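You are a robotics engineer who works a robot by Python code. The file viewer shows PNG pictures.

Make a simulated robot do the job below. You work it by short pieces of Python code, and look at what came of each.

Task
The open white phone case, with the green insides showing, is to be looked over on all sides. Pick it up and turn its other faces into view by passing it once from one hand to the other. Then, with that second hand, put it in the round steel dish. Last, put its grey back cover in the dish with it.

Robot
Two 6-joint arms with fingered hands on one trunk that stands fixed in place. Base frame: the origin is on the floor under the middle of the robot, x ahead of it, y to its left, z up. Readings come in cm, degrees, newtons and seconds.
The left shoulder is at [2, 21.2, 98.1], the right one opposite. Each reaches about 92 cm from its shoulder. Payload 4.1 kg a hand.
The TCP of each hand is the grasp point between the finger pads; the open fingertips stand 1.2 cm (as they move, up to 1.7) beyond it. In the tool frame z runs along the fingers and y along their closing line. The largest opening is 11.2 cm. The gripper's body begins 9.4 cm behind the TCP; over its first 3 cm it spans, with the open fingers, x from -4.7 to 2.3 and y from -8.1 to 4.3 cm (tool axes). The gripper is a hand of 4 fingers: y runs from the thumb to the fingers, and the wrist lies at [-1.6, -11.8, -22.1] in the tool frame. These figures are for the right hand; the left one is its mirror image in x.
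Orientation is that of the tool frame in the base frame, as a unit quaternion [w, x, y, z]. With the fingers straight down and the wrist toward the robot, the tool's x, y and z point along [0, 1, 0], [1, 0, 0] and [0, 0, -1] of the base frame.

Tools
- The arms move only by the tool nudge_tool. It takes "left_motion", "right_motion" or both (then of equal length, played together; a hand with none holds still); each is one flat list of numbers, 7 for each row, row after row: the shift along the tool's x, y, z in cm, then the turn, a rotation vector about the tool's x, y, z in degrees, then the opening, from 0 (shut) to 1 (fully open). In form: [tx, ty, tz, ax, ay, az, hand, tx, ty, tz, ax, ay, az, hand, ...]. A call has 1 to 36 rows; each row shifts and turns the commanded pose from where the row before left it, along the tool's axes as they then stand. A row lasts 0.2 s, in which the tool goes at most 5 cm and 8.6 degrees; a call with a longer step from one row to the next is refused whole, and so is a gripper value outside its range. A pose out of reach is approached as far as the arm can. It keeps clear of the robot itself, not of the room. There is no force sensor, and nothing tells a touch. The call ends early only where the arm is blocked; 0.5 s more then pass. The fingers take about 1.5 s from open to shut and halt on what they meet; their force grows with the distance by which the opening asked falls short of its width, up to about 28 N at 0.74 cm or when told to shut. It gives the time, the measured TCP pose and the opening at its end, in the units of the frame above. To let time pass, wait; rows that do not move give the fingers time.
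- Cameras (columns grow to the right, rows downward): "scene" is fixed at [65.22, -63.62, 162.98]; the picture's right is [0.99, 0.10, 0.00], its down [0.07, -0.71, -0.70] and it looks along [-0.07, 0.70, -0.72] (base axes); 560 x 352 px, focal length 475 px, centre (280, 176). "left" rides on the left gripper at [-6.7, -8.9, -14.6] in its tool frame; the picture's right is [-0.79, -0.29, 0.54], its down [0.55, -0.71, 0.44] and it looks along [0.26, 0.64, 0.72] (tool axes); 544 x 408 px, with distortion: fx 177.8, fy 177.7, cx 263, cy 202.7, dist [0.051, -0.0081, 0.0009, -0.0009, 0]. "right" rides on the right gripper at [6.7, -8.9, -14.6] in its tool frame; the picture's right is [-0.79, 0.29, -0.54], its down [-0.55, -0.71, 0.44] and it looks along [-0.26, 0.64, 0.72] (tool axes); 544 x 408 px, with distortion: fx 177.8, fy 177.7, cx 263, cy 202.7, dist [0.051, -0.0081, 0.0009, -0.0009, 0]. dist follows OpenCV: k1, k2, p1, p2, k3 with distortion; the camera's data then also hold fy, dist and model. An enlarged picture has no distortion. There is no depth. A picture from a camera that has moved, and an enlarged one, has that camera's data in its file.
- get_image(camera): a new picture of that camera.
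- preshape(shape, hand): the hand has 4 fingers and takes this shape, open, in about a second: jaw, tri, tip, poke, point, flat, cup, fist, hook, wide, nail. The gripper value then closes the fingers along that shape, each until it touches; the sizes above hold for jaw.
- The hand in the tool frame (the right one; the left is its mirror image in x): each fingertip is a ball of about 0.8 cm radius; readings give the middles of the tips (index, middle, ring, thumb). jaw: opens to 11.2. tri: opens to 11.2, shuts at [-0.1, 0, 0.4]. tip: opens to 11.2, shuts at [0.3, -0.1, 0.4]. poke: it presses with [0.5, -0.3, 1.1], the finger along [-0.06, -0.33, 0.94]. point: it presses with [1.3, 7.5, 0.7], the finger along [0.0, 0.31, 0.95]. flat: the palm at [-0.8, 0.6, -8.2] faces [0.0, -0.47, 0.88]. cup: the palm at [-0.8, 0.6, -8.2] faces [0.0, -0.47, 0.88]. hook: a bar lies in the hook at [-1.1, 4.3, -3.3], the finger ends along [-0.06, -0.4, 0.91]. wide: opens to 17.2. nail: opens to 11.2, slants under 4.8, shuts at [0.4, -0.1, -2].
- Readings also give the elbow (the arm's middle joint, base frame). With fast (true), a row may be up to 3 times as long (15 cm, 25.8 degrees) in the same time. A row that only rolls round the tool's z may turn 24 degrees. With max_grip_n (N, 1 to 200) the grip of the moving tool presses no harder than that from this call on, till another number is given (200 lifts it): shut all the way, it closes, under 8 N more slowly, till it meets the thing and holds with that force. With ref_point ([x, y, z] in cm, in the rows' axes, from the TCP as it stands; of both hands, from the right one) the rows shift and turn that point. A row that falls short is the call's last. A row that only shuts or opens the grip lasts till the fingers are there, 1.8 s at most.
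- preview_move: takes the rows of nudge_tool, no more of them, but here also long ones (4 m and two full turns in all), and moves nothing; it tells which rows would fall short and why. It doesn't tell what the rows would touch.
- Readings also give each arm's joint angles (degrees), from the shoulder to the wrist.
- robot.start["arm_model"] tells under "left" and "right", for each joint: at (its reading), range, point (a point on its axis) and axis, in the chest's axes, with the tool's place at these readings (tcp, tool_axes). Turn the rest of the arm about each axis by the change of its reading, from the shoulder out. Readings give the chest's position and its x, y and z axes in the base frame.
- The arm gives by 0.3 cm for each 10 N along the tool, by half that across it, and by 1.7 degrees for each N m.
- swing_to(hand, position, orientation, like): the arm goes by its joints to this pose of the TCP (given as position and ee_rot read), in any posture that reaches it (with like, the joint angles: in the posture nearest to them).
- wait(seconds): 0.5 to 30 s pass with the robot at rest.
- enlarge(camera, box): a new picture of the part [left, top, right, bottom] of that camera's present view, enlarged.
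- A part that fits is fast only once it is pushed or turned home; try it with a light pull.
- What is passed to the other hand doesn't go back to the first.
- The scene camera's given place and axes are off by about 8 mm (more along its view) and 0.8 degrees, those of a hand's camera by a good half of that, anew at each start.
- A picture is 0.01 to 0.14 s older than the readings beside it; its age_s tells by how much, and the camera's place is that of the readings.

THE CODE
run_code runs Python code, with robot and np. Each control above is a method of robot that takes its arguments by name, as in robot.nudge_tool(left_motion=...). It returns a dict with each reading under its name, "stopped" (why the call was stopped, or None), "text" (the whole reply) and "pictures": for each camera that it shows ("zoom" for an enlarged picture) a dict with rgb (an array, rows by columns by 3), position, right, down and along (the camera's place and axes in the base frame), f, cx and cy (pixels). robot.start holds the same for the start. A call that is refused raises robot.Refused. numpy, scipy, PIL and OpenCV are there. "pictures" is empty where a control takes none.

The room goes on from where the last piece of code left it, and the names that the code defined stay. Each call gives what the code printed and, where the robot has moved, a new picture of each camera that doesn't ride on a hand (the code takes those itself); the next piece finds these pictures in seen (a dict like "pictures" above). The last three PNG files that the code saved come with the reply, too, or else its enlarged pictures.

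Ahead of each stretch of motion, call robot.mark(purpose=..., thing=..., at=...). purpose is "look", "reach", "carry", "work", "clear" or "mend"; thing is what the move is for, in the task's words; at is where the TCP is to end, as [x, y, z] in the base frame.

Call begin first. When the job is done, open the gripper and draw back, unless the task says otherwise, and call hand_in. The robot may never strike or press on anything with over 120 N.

Request:
begin()

```text
The code runs in /workdir/runs/start0.
time_s: 0.0
left_position: [43.89, 15.06, 116.54]
left_ee_rot: [0.001, 0.743, 0.669, 0.0]
left_width: 11.15
left_shape: jaw
left_fingertips: [[-1.11, 6.27, 0.39], [1.08, 6.4, 0.37], [3.43, 6.37, -0.01], [-0.06, -6.42, 0.12]]
left_joint angles: [-37.2, 2.5, 0.0, 103.0, -39.3, 57.2, 41.2]
left_elbow: [6.14, 31.03, 133.88]
right_position: [39.59, -24.2, 123.55]
right_ee_rot: [0.0, 0.743, 0.669, 0.0]
right_width: 11.14
right_shape: jaw
right_fingertips: [[1.24, 6.3, 0.47], [-1.13, 6.36, 0.35], [-3.4, 6.36, -0.02], [-0.01, -6.4, 0.2]]
right_joint angles: [-36.7, -4.7, 0.0, 92.8, -40.3, 75.1, 40.7]
right_elbow: [2.36, -33.51, 133.31]
chest position: [-0.06, 0.04, 98.04]
chest axes: [[1.0, 0.0, 0.0], [0.0, 1.0, 0.0], [0.0, 0.0, 1.0]]
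at 0 s; pictures: scene
```

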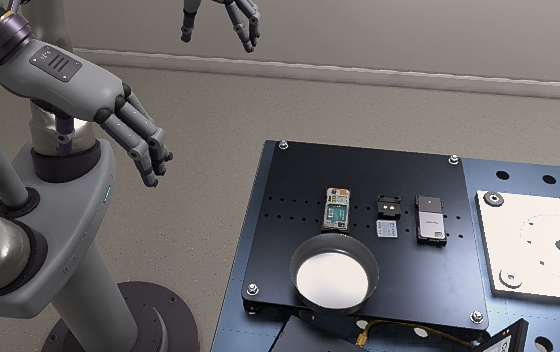

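```python
import json
print(robot.start.keys())
print(robot.start['arm_model'])
print({k:v for k,v in robot.start['pictures']['scene'].items() if k!='rgb'})
from PIL import Image
r=robot.enlarge(camera='scene', box=[280,170,470,320])
print(r['text'])
Image.fromarray(r['pictures']['zoom']['rgb']).save('z1.png')
for c in ['left','right']:
    r=robot.get_image(camera=c)
    print({k:v for k,v in r['pictures'][c].items() if k!='rgb'})
    Image.fromarray(r['pictures'][c]['rgb']).save(c+'.png')
```

```text
dict_keys(['stopped', 'text', 'time_s', 'left_position', 'left_ee_rot', 'left_width', 'left_shape', 'left_fingertips', 'left_joint angles', 'left_elbow', 'right_position', 'right_ee_rot', 'right_width', 'right_shape', 'right_fingertips', 'right_joint angles', 'right_elbow', 'chest position', 'chest axes', 'pictures', 'arm_model'])
{'left': {'at': [-37.2, 2.5, 0.0, 103.01, -39.26, 57.21, 41.2], 'range': [[-129.0, 129.0], [-84.0, 118.0], [0.0, 0.0], [2.0, 147.0], [-164.0, 164.0], [-115.0, 115.0], [-172.0, 172.0]], 'point': [[2.0, 15.66, -15.14], [2.0, 21.19, 0.0], [2.39, 24.74, 10.58], [6.18, 30.91, 35.87], [13.85, 25.82, 38.9], [32.28, 17.95, 40.4], [36.47, 17.5, 34.81]], 'axis': [[0.0, 0.3429, 0.9394], [0.6046, 0.7482, -0.2731], [0.0, 0.0, 0.0], [0.6046, 0.7482, -0.2731], [-0.7675, 0.639, 0.0514], [0.6029, 0.6924, 0.3964], [-0.5987, 0.0642, 0.7984]], 'slides': [False, False, False, False, False, False, False], 'tcp': [43.86, 15.04, 18.27], 'tool_axes': [[0.1063, 0.9943, -0.0002], [0.9943, -0.1063, 0.0003], [0.0003, -0.0003, -1.0]]}, 'right': {'at': [-36.66, -4.71, 0.0, 92.83, -40.27, 75.09, 40.73], 'range': [[-129.0, 129.0], [-84.0, 118.0], [0.0, 0.0], [2.0, 147.0], [-164.0, 164.0], [-115.0, 115.0], [-172.0, 172.0]], 'point': [[2.0, -15.66, -15.14], [2.0, -21.19, 0.0], [1.27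, -25.52, 10.27], [2.45, -33.7, 35.24], [9.56, -30.07, 40.74], [27.62, -24.64, 47.69], [31.81, -25.08, 42.1]], 'axis': [[0.0, 0.3429, -0.9394], [-0.5971, 0.7536, 0.2751], [0.0, 0.0, 0.0], [-0.5971, 0.7536, 0.2751], [0.8018, 0.5493, 0.2353], [-0.4386, 0.8084, -0.3927], [0.5985, -0.0632, -0.7986]], 'slides': [False, False, False, False, False, False, False], 'tcp': [39.55, -24.24, 25.56], 'tool_axes': [[0.105, 0.9945, 0.0], [0.9945, -0.105, 0.0], [0.0, 0.0, -1.0]]}}
{'position': array([ 65.22, -63.62, 162.98]), 'right': array([0.9948, 0.1022, 0.    ]), 'down': array([ 0.0731, -0.7113, -0.6991]), 'along': array([-0.0714,  0.6954, -0.7151]), 'f': 474.6, 'cx': 280.0, 'cy': 176.0, 'age_s': 0.084}
2.35 times; it has an f, cx and cy of its own
{'position': array([ 34.2 ,   9.26, 130.97]), 'right': array([-0.368 , -0.7592, -0.5368]), 'down': array([-0.6489,  0.6233, -0.4365]), 'along': array([ 0.6659,  0.1877, -0.722 ]), 'f': 177.8, 'cx': 263.0, 'cy': 202.7, 'fy': 177.7, 'dist': array([ 0.051 , -0.0081,  0.0009, -0.0009,  0.    ]), 'model': 'radial', 'age_s': 0.098}
{'position': array([ 31.52, -16.73, 138.24]), 'right': array([ 0.2023, -0.8192,  0.5367]), 'down': array([-0.7653, -0.4741, -0.4353]), 'along': array([ 0.6111, -0.3227, -0.7229]), 'f': 177.8, 'cx': 263.0, 'cy': 202.7, 'fy': 177.7, 'dist': array([ 0.051 , -0.0081,  0.0009, -0.0009,  0.    ]), 'model': 'radial', 'age_s': 0.096}
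at 0 s; pictures: z1.png, left.png, right.png
```

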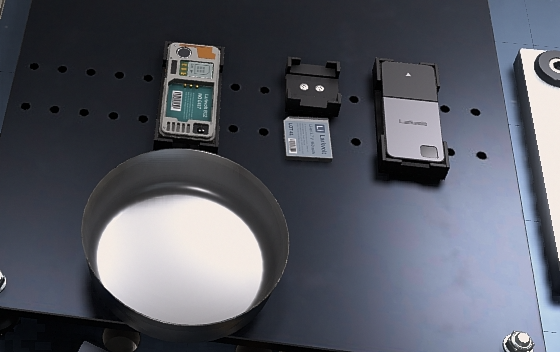

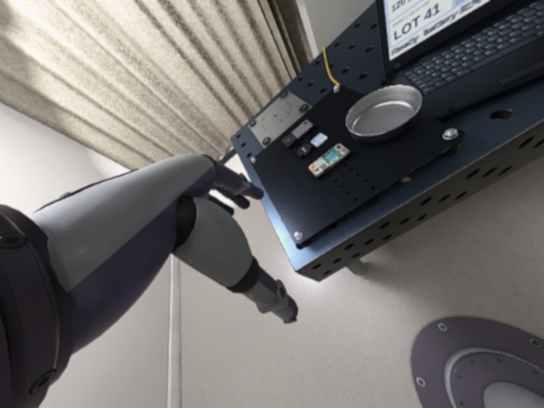

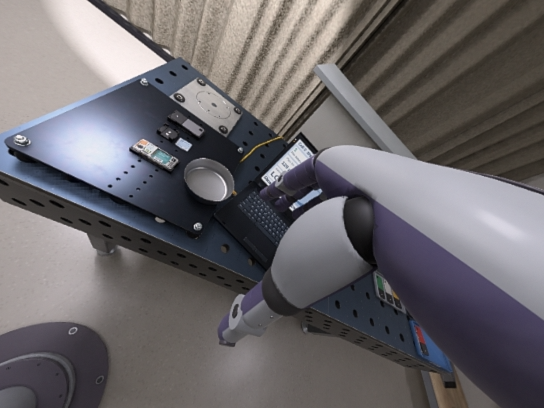

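```python
Z={}
def zoom(cam,box,name):
    r=robot.enlarge(camera=cam, box=box)
    p=r['pictures']['zoom']; Z[name]=p
    Image.fromarray(p['rgb']).save(name+'.png')
    print(name,p['rgb'].shape,{k:v for k,v in p.items() if k!='rgb'})
    return p
zoom('scene',[305,180,375,242],'s_case')
zoom('scene',[395,186,465,252],'s_cover')
zoom('scene',[280,225,390,320],'s_dish')
```

```text
s_case (352, 560, 3) {'position': array([ 65.22, -63.62, 162.98]), 'right': array([0.9948, 0.1022, 0.    ]), 'down': array([ 0.0731, -0.7113, -0.6991]), 'along': array([-0.0714,  0.6954, -0.7151]), 'f': 2694.2, 'cx': -60.6, 'cy': -22.7, 'age_s': 0.084}
s_cover (352, 560, 3) {'position': array([ 65.22, -63.62, 162.98]), 'right': array([0.9948, 0.1022, 0.    ]), 'down': array([ 0.0731, -0.7113, -0.6991]), 'along': array([-0.0714,  0.6954, -0.7151]), 'f': 2530.9, 'cx': -520.0, 'cy': -53.3, 'age_s': 0.084}
s_dish (352, 560, 3) {'position': array([ 65.22, -63.62, 162.98]), 'right': array([0.9948, 0.1022, 0.    ]), 'down': array([ 0.0731, -0.7113, -0.6991]), 'along': array([-0.0714,  0.6954, -0.7151]), 'f': 1758.3, 'cx': 76.2, 'cy': -181.6, 'age_s': 0.084}
at 0 s; pictures: s_case.png, s_cover.png, s_dish.png
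```

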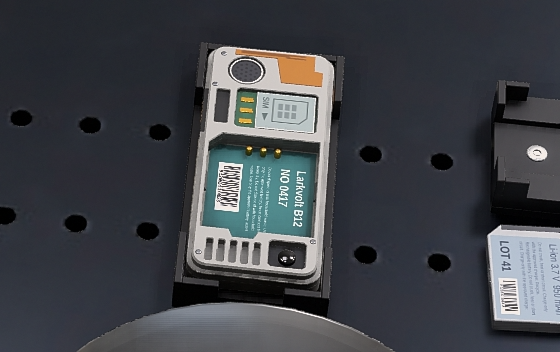

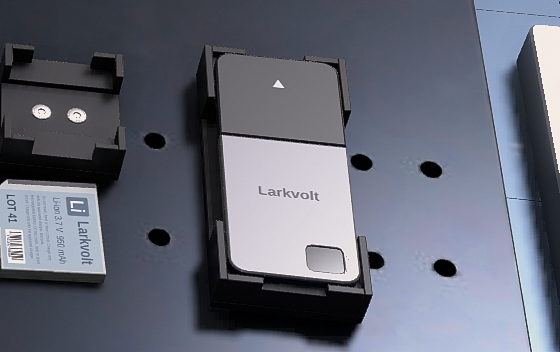

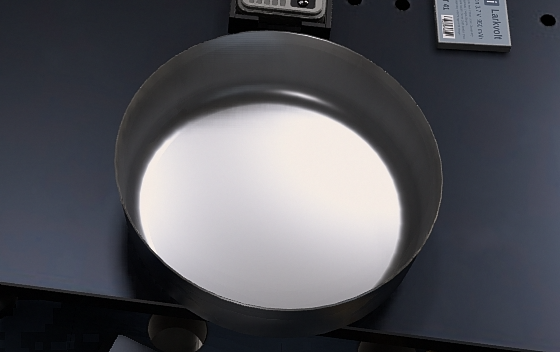

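```python
zoom('left',[270,110,370,190],'l_a')
zoom('right',[120,100,220,180],'r_a')
zoom('right',[170,145,250,215],'r_dish')
```

```text
l_a (410, 544, 3) {'position': array([ 34.2 ,   9.26, 130.97]), 'right': array([-0.368 , -0.7592, -0.5368]), 'down': array([-0.6489,  0.6233, -0.4365]), 'along': array([ 0.6659,  0.1877, -0.722 ]), 'f': 920.6, 'cx': -18.9, 'cy': 474.8, 'age_s': 0.098}
r_a (410, 544, 3) {'position': array([ 31.52, -16.73, 138.24]), 'right': array([ 0.2023, -0.8192,  0.5367]), 'down': array([-0.7653, -0.4741, -0.4353]), 'along': array([ 0.6111, -0.3227, -0.7229]), 'f': 923.3, 'cx': 741.9, 'cy': 524.6, 'age_s': 0.096}
r_dish (410, 544, 3) {'position': array([ 31.52, -16.73, 138.24]), 'right': array([ 0.2023, -0.8192,  0.5367]), 'down': array([-0.7653, -0.4741, -0.4353]), 'along': array([ 0.6111, -0.3227, -0.7229]), 'f': 1043.7, 'cx': 578.8, 'cy': 337.3, 'age_s': 0.096}
at 0 s; pictures: l_a.png, r_a.png, r_dish.png
```

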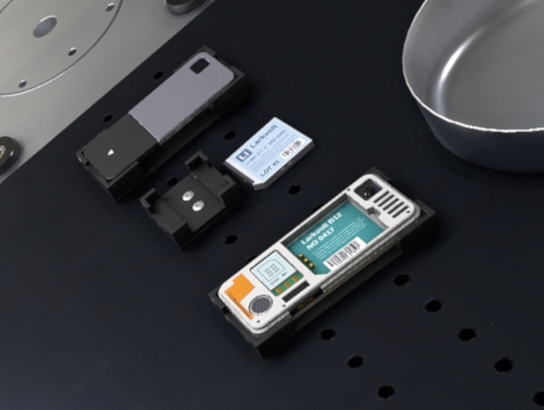

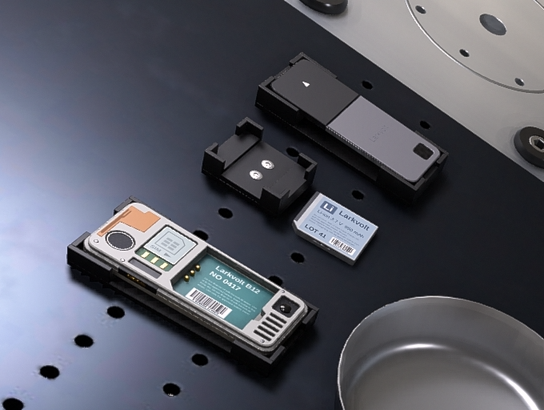

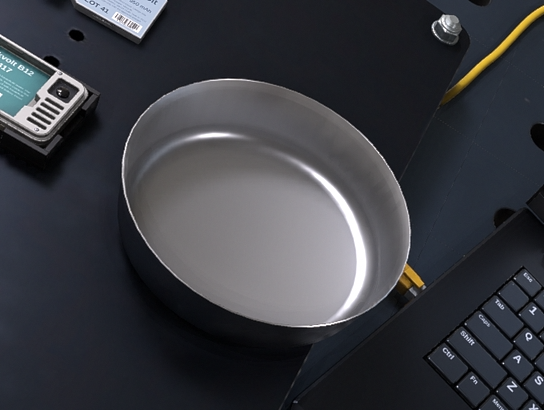

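```python
def ray(p,u,v):
    d=p['along']+p['right']*(u-p['cx'])/p['f']+p['down']*(v-p['cy'])/p['f']
    return np.array(p['position']),d/np.linalg.norm(d)
def tri(obs):
    A=np.zeros((3,3));b=np.zeros(3);R=[]
    for n,u,v in obs:
        o,d=ray(Z[n],u,v);M=np.eye(3)-np.outer(d,d);A+=M;b+=M@o;R.append((o,M))
    x=np.linalg.solve(A,b)
    return x.round(2),[round(float(np.linalg.norm(M@(x-o))),2) for o,M in R]
def onz(n,u,v,z):
    o,d=ray(Z[n],u,v);return (o+d*(z-o[2])/d[2]).round(2)
def proj(n,x):
    p=Z[n];d=np.array(x)-p['position'];w=d@p['along']
    return np.array([p['cx']+p['f']*(d@p['right'])/w,p['cy']+p['f']*(d@p['down'])/w])
print('speaker',tri([('s_case',246,70),('l_a',260,304),('r_a',120,240)]))
print('cam',tri([('s_case',288,258),('l_a',367,190),('r_a',287,306)]))
print('tri',tri([('s_cover',278,84),('l_a',110,153),('r_a',305,84)]))
print('covercam',tri([('s_cover',326,259),('l_a',199,66),('r_a',423,151)]))
print('screw1',tri([('s_cover',41,112),('l_a',188,196),('r_a',255,175)]))
print('screw2',tri([('s_cover',77,115),('l_a',198,206),('r_a',267,164)]))
print('screw1',tri([('s_cover',41,112),('l_a',198,206),('r_a',255,175)]))
print('screw2',tri([('s_cover',77,115),('l_a',188,196),('r_a',267,164)]))
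zoom('left',[303,138,353,183],'l_case')
zoom('right',[128,134,182,174],'r_case')
zoom('right',[163,107,208,141],'r_cover')
```

```text
speaker (array([68.43,  2.1 , 90.57]), [1.38, 0.84, 1.03])
cam (array([70.12, -6.23, 90.42]), [1.32, 0.74, 0.9])
tri (array([87.75,  1.44, 90.35]), [1.41, 0.89, 0.95])
covercam (array([88.5 , -6.74, 90.36]), [1.39, 0.82, 0.87])
screw1 (array([7.904e+01, 2.000e-02, 8.978e+01]), [1.15, 0.7, 1.29])
screw2 (array([8.014e+01, 3.000e-02, 8.910e+01]), [1.68, 1.31, 0.64])
screw1 (array([7.893e+01, 5.000e-02, 8.942e+01]), [1.4, 0.86, 0.97])
screw2 (array([80.27, -0.  , 89.44]), [1.42, 0.88, 0.95])
l_case (410, 544, 3) {'position': array([ 34.2 ,   9.26, 130.97]), 'right': array([-0.368 , -0.7592, -0.5368]), 'down': array([-0.6489,  0.6233, -0.4365]), 'along': array([ 0.6659,  0.1877, -0.722 ]), 'f': 1628.2, 'cx': -317.5, 'cy': 588.3, 'age_s': 0.098}
r_case (410, 544, 3) {'position': array([ 31.52, -16.73, 138.24]), 'right': array([ 0.2023, -0.8192,  0.5367]), 'down': array([-0.7653, -0.4741, -0.4353]), 'along': array([ 0.6111, -0.3227, -0.7229]), 'f': 1835.7, 'cx': 1360.9, 'cy': 698.6, 'age_s': 0.096}
r_cover (410, 544, 3) {'position': array([ 31.52, -16.73, 138.24]), 'right': array([ 0.2023, -0.8192,  0.5367]), 'down': array([-0.7653, -0.4741, -0.4353]), 'along': array([ 0.6111, -0.3227, -0.7229]), 'f': 2167.1, 'cx': 1197.7, 'cy': 1148.1, 'age_s': 0.096}
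at 0 s; pictures: l_case.png, r_case.png, r_cover.png
```

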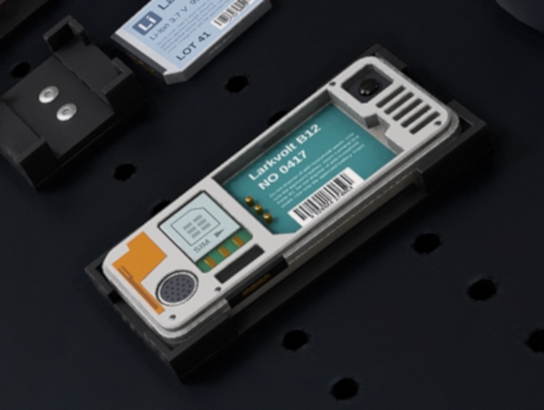

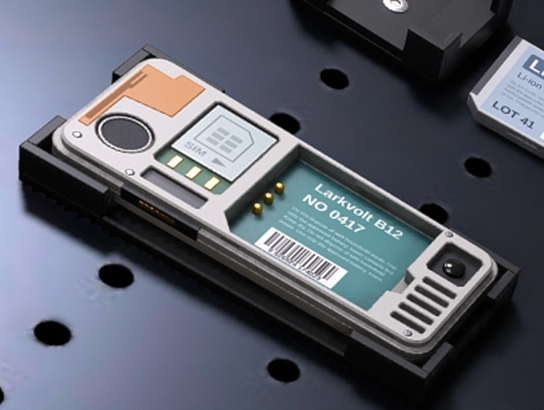

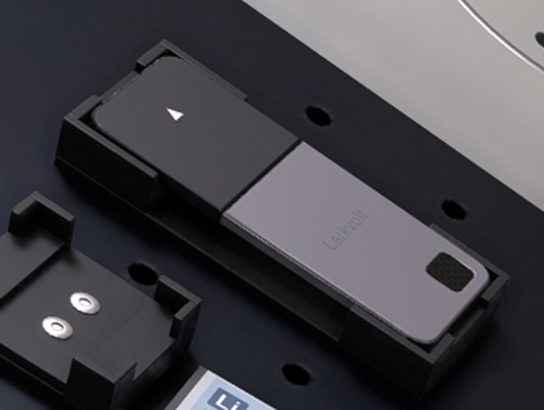

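```python
from scipy.spatial.transform import Rotation as Rot
from PIL import ImageDraw
def q2R(q): return Rot.from_quat([q[1],q[2],q[3],q[0]]).as_matrix()
def R2q(R):
    q=Rot.from_matrix(R).as_quat(); return [float(q[3]),float(q[0]),float(q[1]),float(q[2])]
S0=robot.start
def tips(st,h):
    return np.array(st[h+'_position'])+np.array(st[h+'_fingertips'])@q2R(st[h+'_ee_rot']).T
def overlay(name,pts,rad=0.8,out=None):
    p=Z[name];im=Image.fromarray(p['rgb']).resize((p['rgb'].shape[1]*2,p['rgb'].shape[0]*2),Image.LANCZOS);d=ImageDraw.Draw(im)
    for x in pts:
        u,v=proj(name,x)*2;w=(np.array(x)-p['position'])@p['along'];r=2*p['f']*rad/w
        d.ellipse([u-r,v-r,u+r,v+r],outline=(255,0,0))
    im.save((out or name)+'.png')
zoom('scene',[115,125,205,195],'s_rt'); overlay('s_rt',tips(S0,'right'))
zoom('scene',[170,0,270,62],'s_lt'); overlay('s_lt',tips(S0,'left'))
zoom('scene',[230,120,560,352],'s_all')
```

```text
s_rt (352, 560, 3) {'position': array([ 65.22, -63.62, 162.98]), 'right': array([0.9948, 0.1022, 0.    ]), 'down': array([ 0.0731, -0.7113, -0.6991]), 'along': array([-0.0714,  0.6954, -0.7151]), 'f': 2386.3, 'cx': 883.4, 'cy': 256.5, 'age_s': 0.084}
s_lt (352, 560, 3) {'position': array([ 65.22, -63.62, 162.98]), 'right': array([0.9948, 0.1022, 0.    ]), 'down': array([ 0.0731, -0.7113, -0.6991]), 'along': array([-0.0714,  0.6954, -0.7151]), 'f': 2657.5, 'cx': 616.0, 'cy': 985.6, 'age_s': 0.084}
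s_all (352, 560, 3) {'position': array([ 65.22, -63.62, 162.98]), 'right': array([0.9948, 0.1022, 0.    ]), 'down': array([ 0.0731, -0.7113, -0.6991]), 'along': array([-0.0714,  0.6954, -0.7151]), 'f': 720.0, 'cx': 135.2, 'cy': 85.0, 'age_s': 0.084}
at 0 s; pictures: s_rt.png, s_lt.png, s_all.png
```

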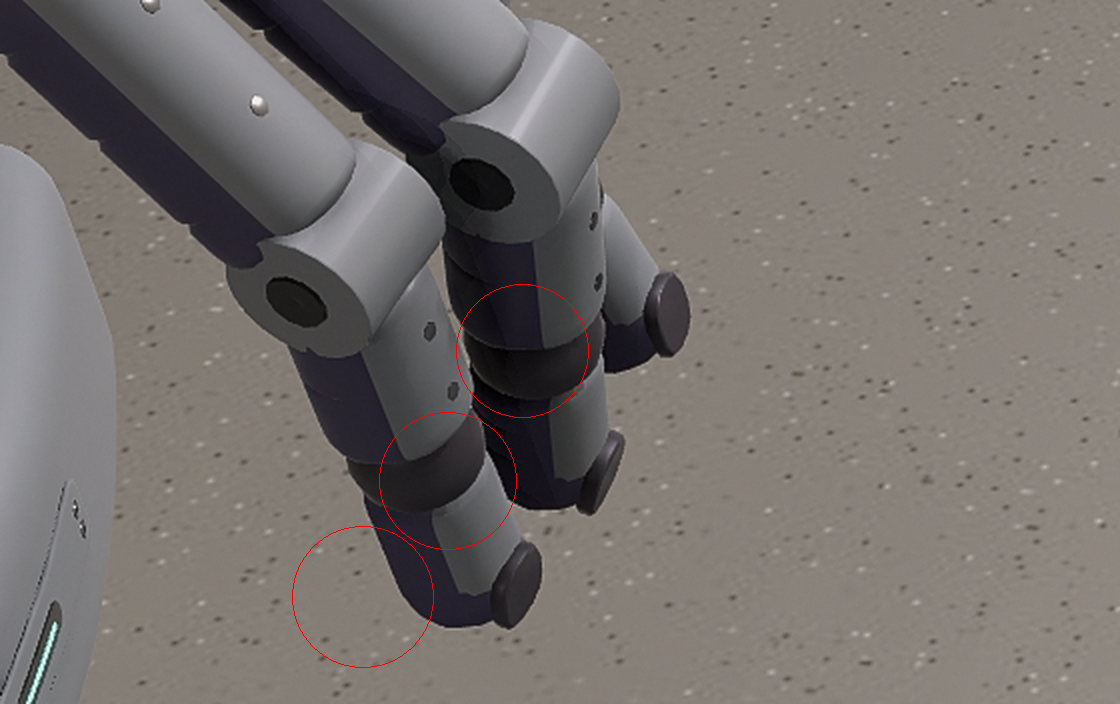

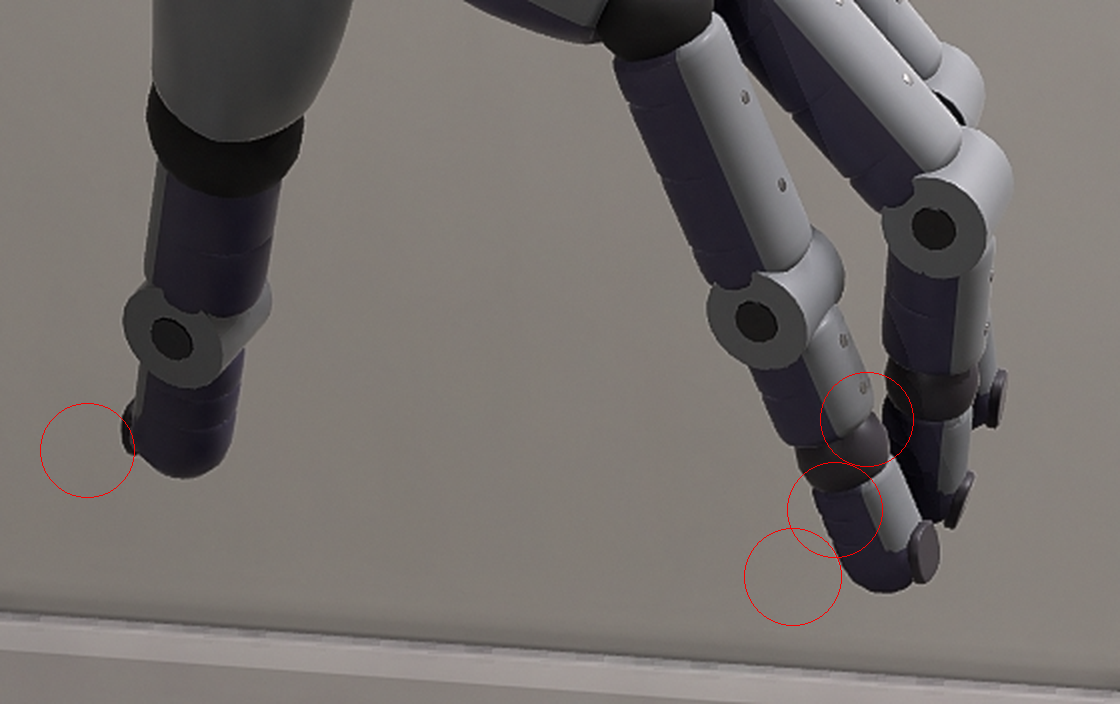

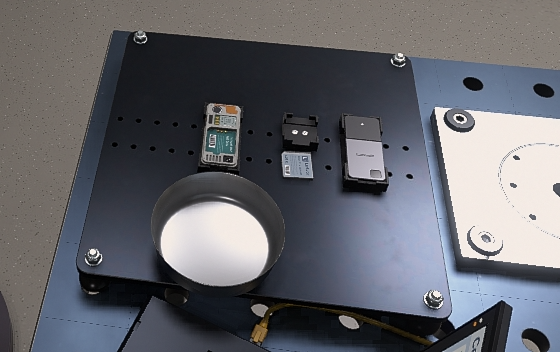

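```python
zoom('left',[255,270,325,335],'l_th'); overlay('l_th',tips(S0,'left'))
zoom('left',[205,160,280,220],'l_fi'); overlay('l_fi',tips(S0,'left'))
zoom('right',[195,290,270,355],'r_th'); overlay('r_th',tips(S0,'right'))
```

```text
l_th (410, 544, 3) {'position': array([ 34.2 ,   9.26, 130.97]), 'right': array([-0.368 , -0.7592, -0.5368]), 'down': array([-0.6489,  0.6233, -0.4365]), 'along': array([ 0.6659,  0.1877, -0.722 ]), 'f': 1164.4, 'cx': 97.2, 'cy': -435.1, 'age_s': 0.098}
l_fi (410, 544, 3) {'position': array([ 34.2 ,   9.26, 130.97]), 'right': array([-0.368 , -0.7592, -0.5368]), 'down': array([-0.6489,  0.6233, -0.4365]), 'along': array([ 0.6659,  0.1877, -0.722 ]), 'f': 1215.8, 'cx': 410.7, 'cy': 291.4, 'age_s': 0.098}
r_th (410, 544, 3) {'position': array([ 31.52, -16.73, 138.24]), 'right': array([ 0.2023, -0.8192,  0.5367]), 'down': array([-0.7653, -0.4741, -0.4353]), 'along': array([ 0.6111, -0.3227, -0.7229]), 'f': 1177.6, 'cx': 469.7, 'cy': -567.4, 'age_s': 0.096}
at 0 s; pictures: l_th.png, l_fi.png, r_th.png
```

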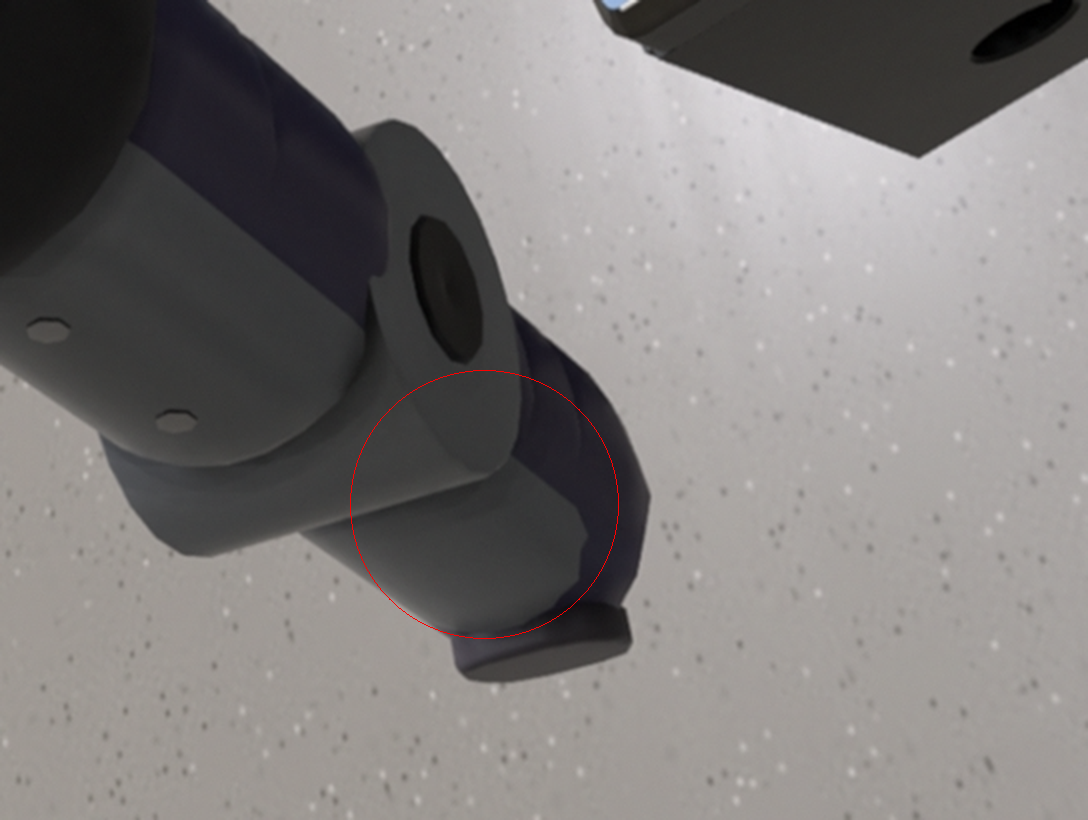

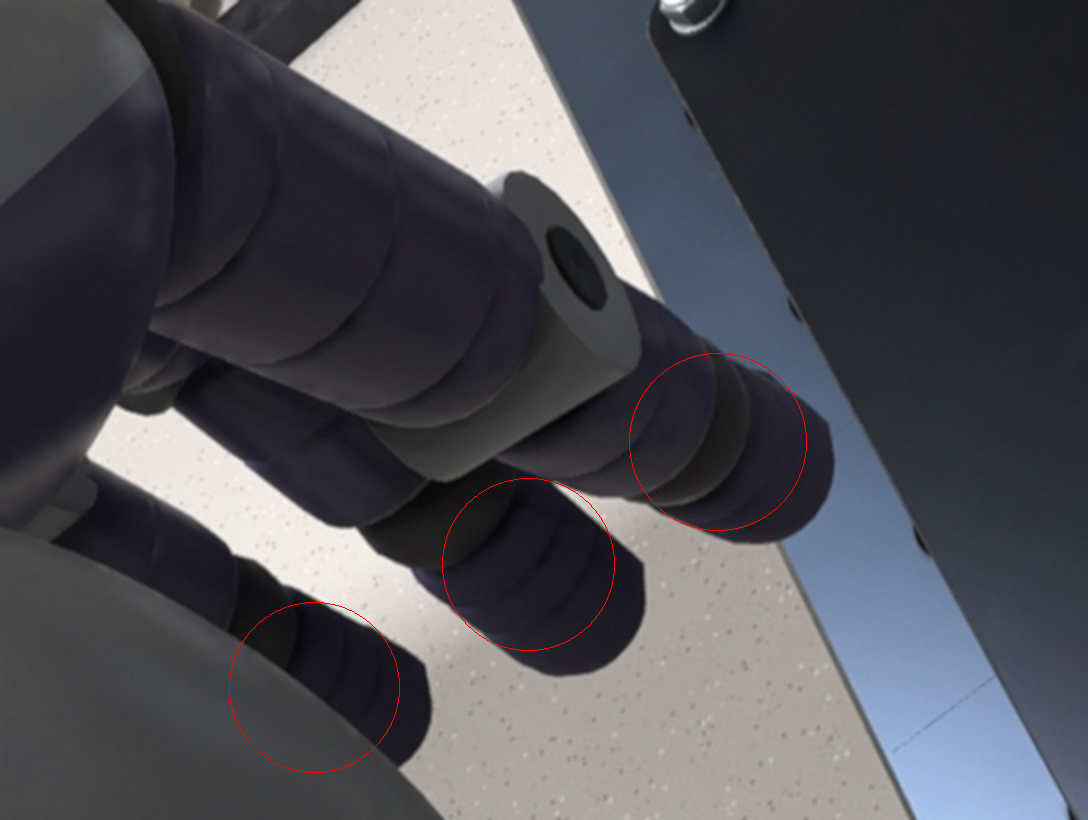

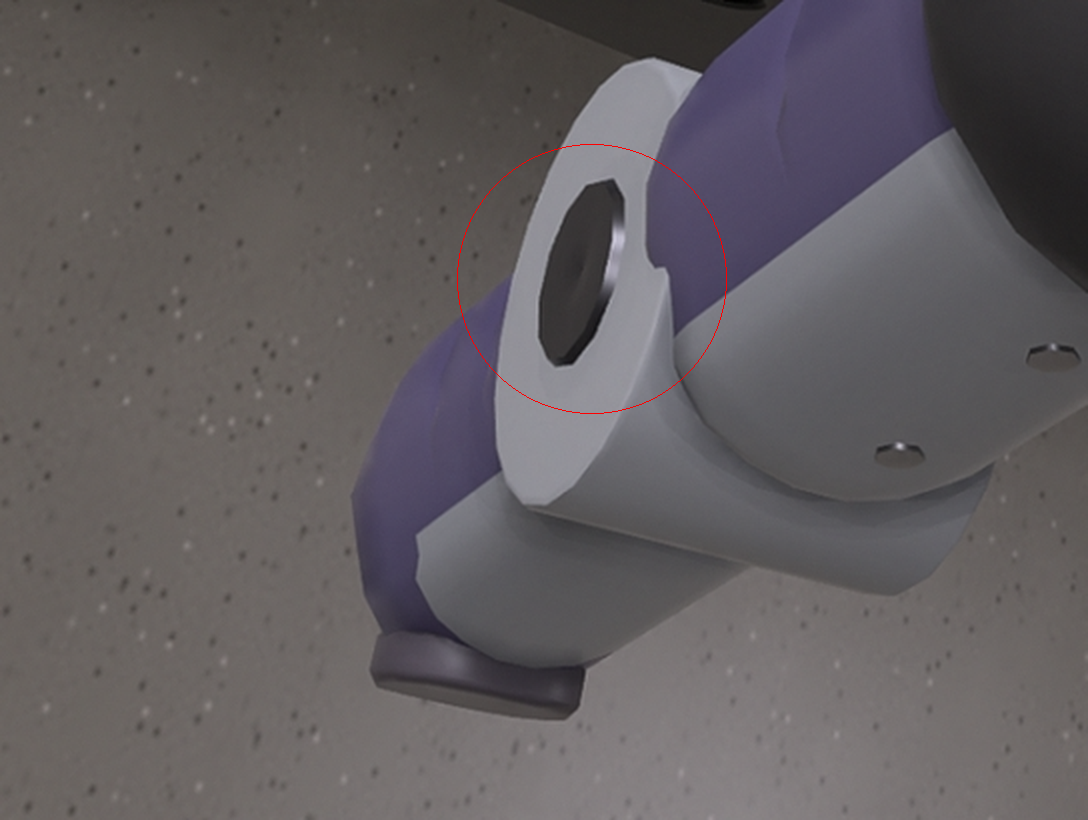

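```python
zoom('right',[250,160,325,220],'r_fi'); overlay('r_fi',tips(S0,'right'))
def multi(cam,cs,half,name):
    ims=[]
    for i,(u,v) in enumerate(cs):
        W,H=(560,352) if cam=='scene' else (544,408)
        b=[max(0,u-half),max(0,v-half),min(W,u+half),min(H,v+half)]
        p=robot.enlarge(camera=cam,box=b)['pictures']['zoom'];Z[name+str(i)]=p;ims.append(p['rgb'])
    h,w=ims[0].shape[:2]
    out=np.zeros((2*h,2*w,3),np.uint8)
    for i,a in enumerate(ims): out[(i//2)*h:(i//2+1)*h,(i%2)*w:(i%2+1)*w]=a
    Image.fromarray(out).save(name+'.png');print(name,h,w)
multi('scene',[(283,145),(454,159),(253,288),(476,316)],25,'sb')
multi('left',[(298,236),(254,160),(451,134),(337,88)],25,'lb')
```

```text
r_fi (410, 544, 3) {'position': array([ 31.52, -16.73, 138.24]), 'right': array([ 0.2023, -0.8192,  0.5367]), 'down': array([-0.7653, -0.4741, -0.4353]), 'along': array([ 0.6111, -0.3227, -0.7229]), 'f': 1215.8, 'cx': 105.4, 'cy': 291.4, 'age_s': 0.096}
sb 352 560
lb 410 544
at 0 s; pictures: r_fi.png, sb.png, lb.png
```

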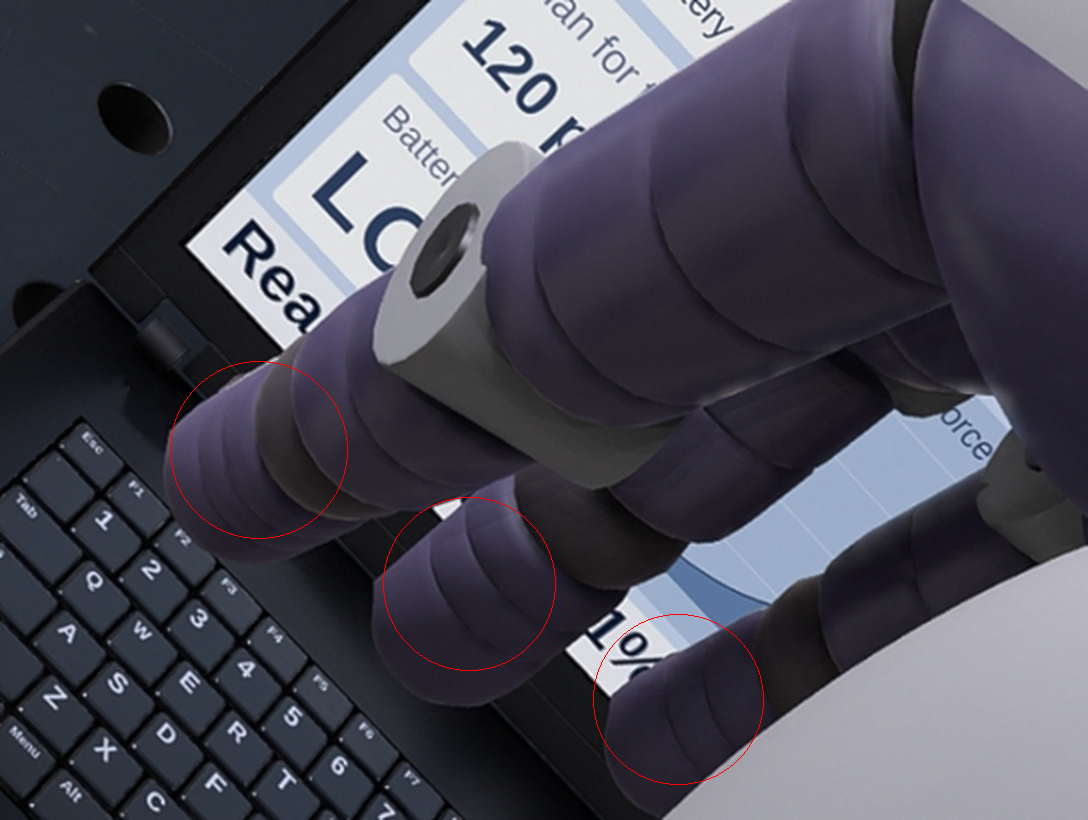

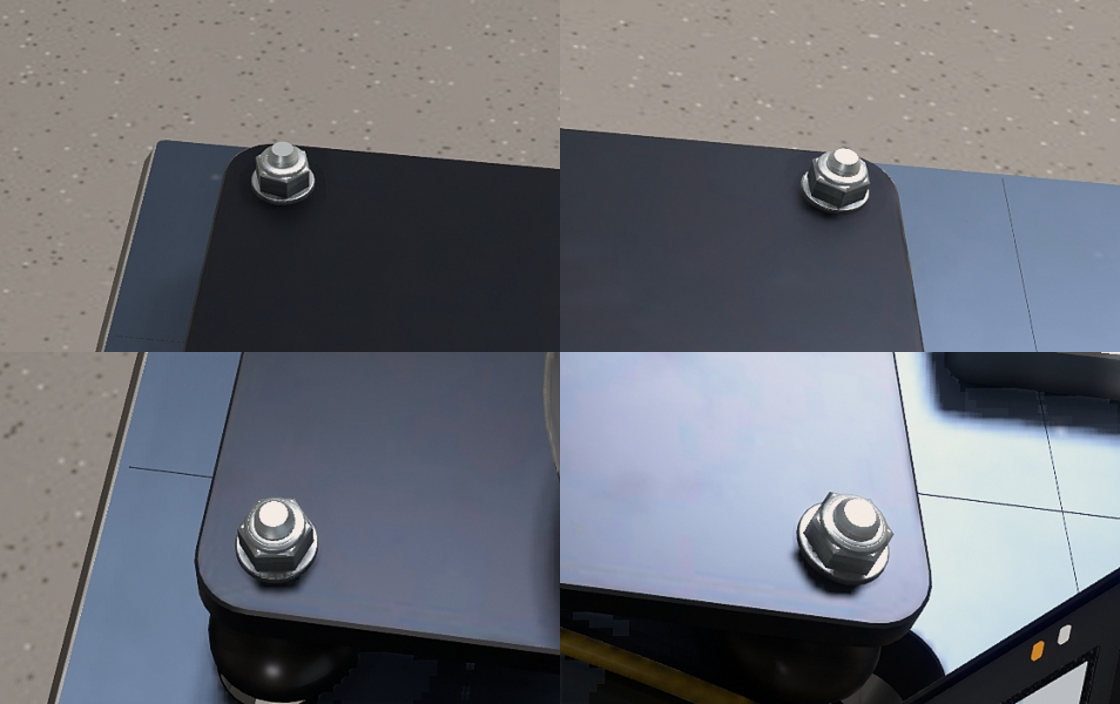

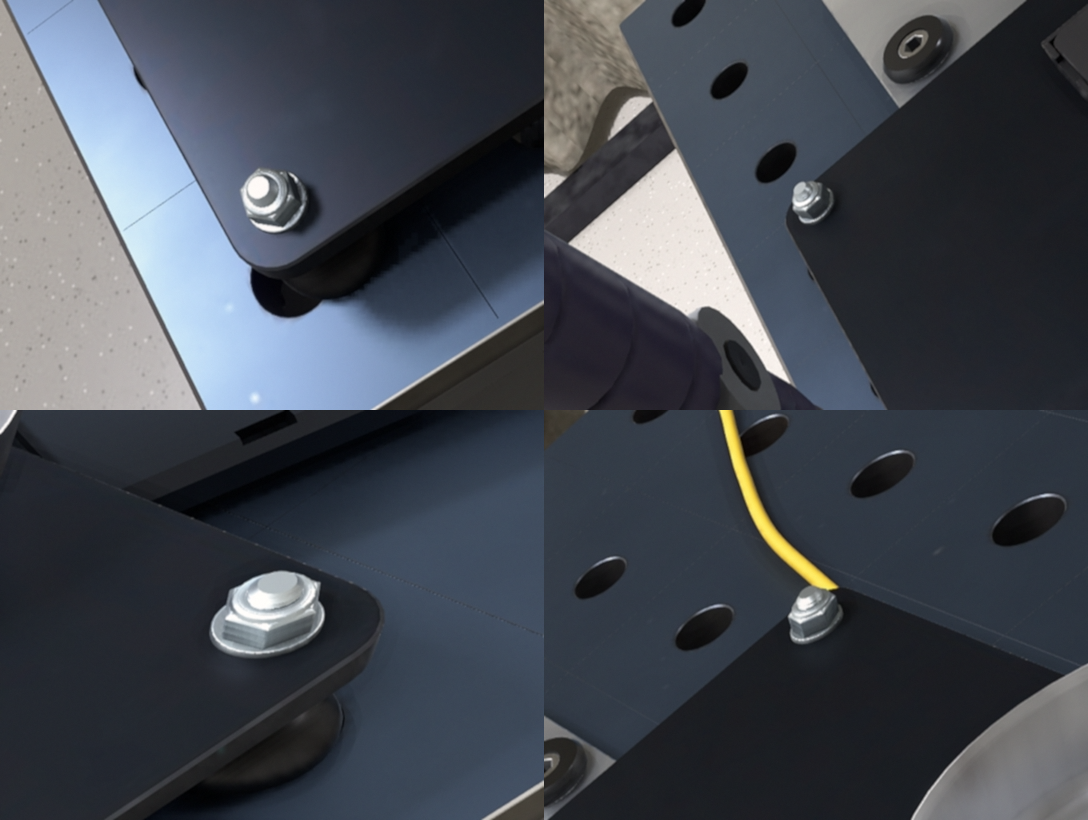

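```python
multi('right',[(25,139),(144,82),(197,227),(240,150)],25,'rb')
```

```text
rb 410 544
at 0 s; pictures: rb.png
```

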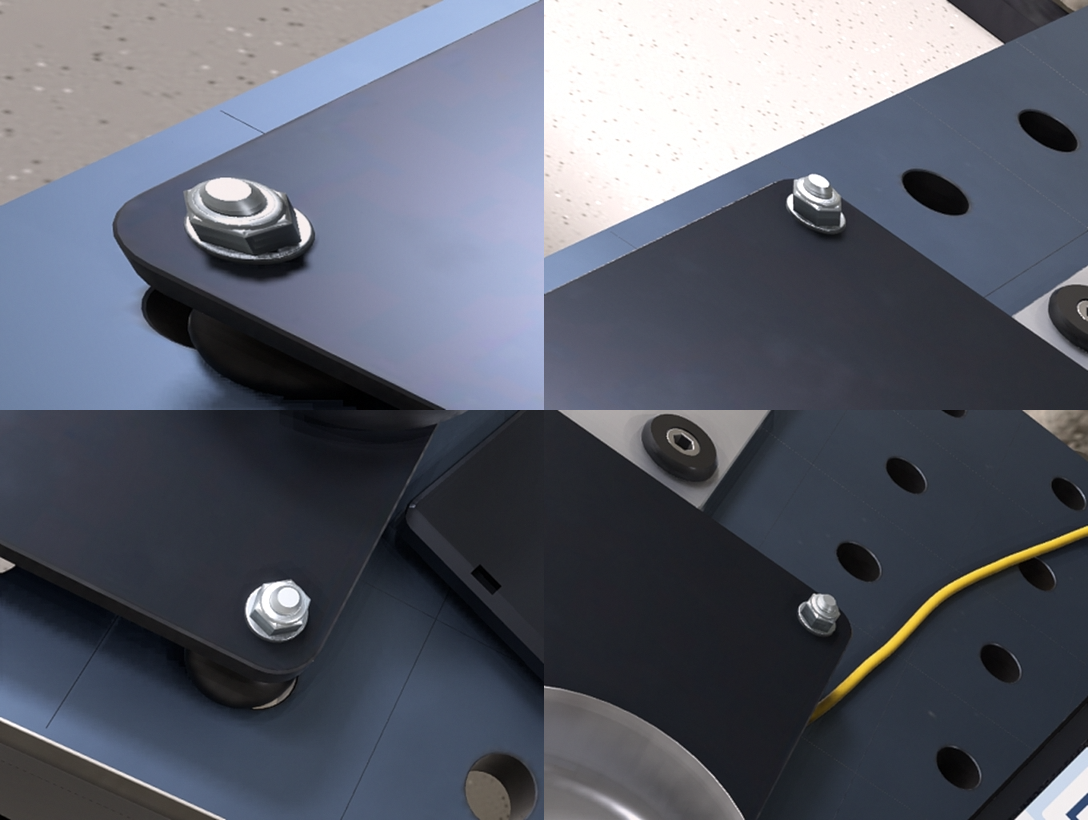

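```python
from scipy.optimize import least_squares
CAM={}   # picture name -> camera
STATE={} # picture name -> state readings
for n in Z:
    CAM[n]={'s':'scene','l':'left','r':'right'}[n[0]]; STATE[n]=S0
CI={'scene':0,'left':1,'right':2}
def campose(n,C):
    p=Z[n];c=C[CI[CAM[n]]]
    R=np.array([p['right'],p['down'],p['along']]).T
    U,_,Vt=np.linalg.svd(R);R=U@Vt
    return np.array(p['position'])+R@c[:3], R@Rot.from_rotvec(np.radians(c[3:])).as_matrix()
def projc(n,x,C):
    o,R=campose(n,C);d=(np.array(x)-o)@R;p=Z[n]
    return np.array([p['cx']+p['f']*d[0]/d[2],p['cy']+p['f']*d[1]/d[2]]),d[2]
W={ # world points
 'b0':[('sb0',282,149),('lb0',259,186),('rb0',228,189)],
 'b1':[('sb1',845-560,156),('lb1',803-544,189),('rb1',818-544,181)],
 'b2':[('sb2',273,514-352),('lb2',280,583-410),('rb2',289,597-410)],
 'b3':[('sb3',862-560,514-352),('lb3',811-544,595-410),('rb3',827-544,601-410)],
 'spk':[('s_case',246,70),('l_case',176,287),('r_case',120,132)],
 'sc1':[('s_case',223,53),('l_case',173,317),('r_case',77,134)],
 'sc2':[('s_case',215,84),('l_case',218,289),('r_case',130,172)],
 'sc3':[('s_case',198,252),('l_case',440,123),('r_case',408,333)],
 'sc4':[('s_case',313,241),('l_case',329,82),('r_case',449,234)],
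 'tri':[('s_cover',278,85),('l_a',110,153),('r_cover',175,115)],
 'cwin':[('s_cover',326,259),('l_a',199,66),('r_cover',450,272)],
 'hs1':[('s_cover',41,112),('l_case',66,113),('r_cover',57,327)],
 'hs2':[('s_cover',77,115),('l_case',48,95),('r_cover',84,302)],
}
H={ # hand points (right-hand tool frame), obs: (pic,hand,u,v)
 'thd':[('l_th','left',224,144.5),('r_th','right',289,136),('s_lt','left',86,169.5)],
 'ths1':[('l_th','left',24,164.5),('r_th','right',526.5,178.5)],
 'ths2':[('l_th','left',88,210),('r_th','right',449.5,227)],
 'thn':[('l_th','left',274.5,330),('r_th','right',237,350)],
 'ixd':[('l_fi','left',289,133.5),('r_fi','right',221.5,125),('s_lt','left',378.5,160.5)],
}
H0={'thd':[0.8,-6.4,-2],'ths1':[0,-7,-4],'ths2':[0,-7,-3],'thn':[0,-7.2,0.3],'ixd':[2,5,-4]}
B=[('l_th','left',3,257,248),('r_th','right',3,255,252),('l_fi','left',0,374,229),('l_fi','left',1,281,296),('l_fi','left',2,175,356),
   ('r_fi','right',0,127,236),('r_fi','right',1,231,307),('r_fi','right',2,346,367),
   ('s_lt','left',3,93,215),('s_lt','left',0,442,273),('s_rt','right',2,231,281),('s_rt','right',1,274,223)]
SAMEZ=[['b0','b1','b2','b3'],['sc1','sc2','sc3','sc4'],['hs1','hs2']]
def BA(verbose=True):
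    wk=list(W);hk=list(H)
    x0=np.concatenate([np.zeros(18)]+[tri(W[k])[0] for k in wk]+[H0[k] for k in hk])
    def res(x,lab=None):
        C=x[:18].reshape(3,6);P=dict(zip(wk,x[18:18+3*len(wk)].reshape(-1,3)));Q=dict(zip(hk,x[18+3*len(wk):].reshape(-1,3)))
        r=[C[0]/[.7,.7,1.8,.6,.6,.6],C[1]/[.4,.4,1.1,.35,.35,.35],C[2]/[.4,.4,1.1,.35,.35,.35]]
        for k in wk:
            for n,u,v in W[k]:
                uv,d=projc(n,P[k],C);e=(uv-[u,v])*d/Z[n]['f'];r.append(e/0.05)
                if lab is not None: lab.append((k,n,e.round(2)))
        for k in hk:
            for n,h,u,v in H[k]:
                st=STATE[n];q=Q[k]*([-1,1,1] if h=='left' else 1)
                uv,d=projc(n,np.array(st[h+'_position'])+q2R(st[h+'_ee_rot'])@q,C);e=(uv-[u,v])*d/Z[n]['f'];r.append(e/0.08)
                if lab is not None: lab.append((k,n,e.round(2)))
            r.append((Q[k]-H0[k])/3)
        for n,h,i,u,v in B:
            uv,d=projc(n,tips(STATE[n],h)[i],C);e=(uv-[u,v])*d/Z[n]['f'];r.append(e/0.15)
            if lab is not None: lab.append(('ball%d'%i,n,e.round(2)))
        for g in SAMEZ:
            z=np.array([P[k][2] for k in g]);r.append((z-z.mean())/0.03)
        return np.concatenate(r)
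    s=least_squares(res,x0,loss='soft_l1',f_scale=2)
    C=s.x[:18].reshape(3,6);P=dict(zip(wk,s.x[18:18+3*len(wk)].reshape(-1,3)))
    sd=np.sqrt(np.diag(np.linalg.inv(s.jac.T@s.jac)))
    if verbose:
        print(C.round(2),s.cost)
        for i,k in enumerate(wk): print(k,P[k].round(2),sd[18+3*i:21+3*i].round(2))
        print(s.x[18+3*len(wk):].reshape(-1,3).round(2))
        lab=[];res(s.x,lab);print([l for l in lab if np.abs(l[2]).max()>0.08])
    return C,P
C,P=BA()
```

```text
[[-0.48  0.14  0.24 -0.26 -0.74  0.24]
 [-0.17 -0.19 -0.58  0.05 -0.15 -0.18]
 [ 0.09 -0.05  1.27  0.79  0.23  0.32]] 21.89361356202173
b0 [55.93 16.13 91.16] [0.12 0.12 0.19]
b1 [93.51 14.77 91.16] [0.29 0.18 0.19]
b2 [ 54.42 -21.38  91.16] [0.13 0.1  0.19]
b3 [ 92.01 -22.73  91.13] [0.31 0.14 0.19]
spk [67.75  1.4  91.53] [0.17 0.09 0.19]
sc1 [66.93  2.07 91.56] [0.16 0.09 0.18]
sc2 [66.69  0.57 91.56] [0.16 0.09 0.18]
sc3 [66.39 -7.03 91.56] [0.16 0.08 0.18]
sc4 [70.25 -6.19 91.57] [0.18 0.09 0.18]
tri [86.64  0.72 91.44] [0.26 0.13 0.19]
cwin [87.42 -7.25 91.44] [0.26 0.12 0.19]
hs1 [78.04 -0.64 90.51] [0.21 0.11 0.19]
hs2 [79.35 -0.68 90.52] [0.22 0.11 0.19]
[[ 1.07 -5.81 -1.97]
 [ 0.21 -5.87 -4.71]
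 [ 0.13 -6.21 -3.62]
 [-0.06 -7.35  0.17]
 [ 2.07  4.73 -3.95]]
[('b1', 'lb1', array([-0.1, -0. ])), ('ball3', 'r_th', array([ 0.13, -0.13])), ('ball0', 'l_fi', array([-0.02,  0.09])), ('ball0', 'r_fi', array([-0.11,  0.08])), ('ball3', 's_lt', array([-0.17, -0.16]))]
at 0 s; pictures: none, as the robot has not moved
```

```python
def ray(n,u,v):
    if isinstance(n,dict):
        p=n;d=p['along']+p['right']*(u-p['cx'])/p['f']+p['down']*(v-p['cy'])/p['f']
        return np.array(p['position']),d/np.linalg.norm(d)
    p=Z[n];o,R=campose(n,C);d=R@np.array([(u-p['cx'])/p['f'],(v-p['cy'])/p['f'],1]);return o,d/np.linalg.norm(d)
def tri(obs):
    A=np.zeros((3,3));b=np.zeros(3);R=[]
    for n,u,v in obs:
        o,d=ray(n,u,v);M=np.eye(3)-np.outer(d,d);A+=M;b+=M@o;R.append((o,M))
    x=np.linalg.solve(A,b)
    return x.round(2),[round(float(np.linalg.norm(M@(x-o))),2) for o,M in R]
def onz(n,u,v,z):
    o,d=ray(n,u,v);return (o+d*(z-o[2])/d[2]).round(2)
def proj(n,x): return projc(n,x,C)[0]
def zoom(cam,box,name,st=None,save=True):
    r=robot.enlarge(camera=cam, box=[int(round(b)) for b in box])
    p=r['pictures']['zoom']; Z[name]=p; CAM[name]=cam; STATE[name]=st or LAST
    if save: Image.fromarray(p['rgb']).save(name+'.png')
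    return p
LAST=S0
def ortho(n,z,cx,cy,w,h,s=50):
    import cv2
    xs=cx+(np.arange(int(w*s))-w*s/2)/s; ys=cy-(np.arange(int(h*s))-h*s/2)/s
    X,Y=np.meshgrid(xs,ys);o,R=campose(n,C);p=Z[n]
    d=(np.stack([X,Y,np.full_like(X,z)],-1)-o)@R
    u=p['cx']+p['f']*d[...,0]/d[...,2];v=p['cy']+p['f']*d[...,1]/d[...,2]
    a=cv2.remap(p['rgb'],(u-.5).astype('f4'),(v-.5).astype('f4'),cv2.INTER_CUBIC)
    a=(255*(a/255.)**0.6).astype('u1')
    im=Image.fromarray(a);dr=ImageDraw.Draw(im)
    for x in range(int(np.ceil(xs[0])),int(xs[-1])+1):
        u=(x-xs[0])*s;dr.line([u,0,u,8],fill='yellow');dr.text((u+2,8),str(x),fill='yellow')
        for y in range(int(np.ceil(ys[-1])),int(np.floor(ys[0]))+1):
            v=(ys[0]-y)*s;dr.ellipse([u-1,v-1,u+1,v+1],fill='red')
    for y in range(int(np.ceil(ys[-1])),int(np.floor(ys[0]))+1):
        v=(ys[0]-y)*s;dr.text((2,v-5),str(y),fill='yellow')
    return np.array(im)
Image.fromarray(np.hstack([ortho(n,91.56,68.5,-2.7,8,15) for n in ['s_case','l_case','r_case']])).save('o_case.png')
Image.fromarray(np.hstack([ortho(n,91.44,86.5,-3.2,8,15) for n in ['s_cover','l_a','r_cover']])).save('o_cover.png')
# board holes
print(tri([('s_case',160,132),('r_case',115,276),('l_case',295,340)]), tri([('s_case',147,230),('r_case',283,370),('l_case',427,243)]))
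def bright(n,k=2,g=0.5):
    a=Z[n]['rgb'];a=(255*(a/255.)**g).astype('u1');return np.array(Image.fromarray(a).resize((a.shape[1]*k,a.shape[0]*k),Image.LANCZOS))
Image.fromarray(bright('r_cover')).save('b.png')
```

```text
(array([64.86, -0.23, 89.63]), [0.02, 0.02, 0.01]) (array([64.66, -4.77, 89.68]), [0.01, 0.01, 0.01])
at 0 s; pictures: o_case.png, o_cover.png, b.png
```

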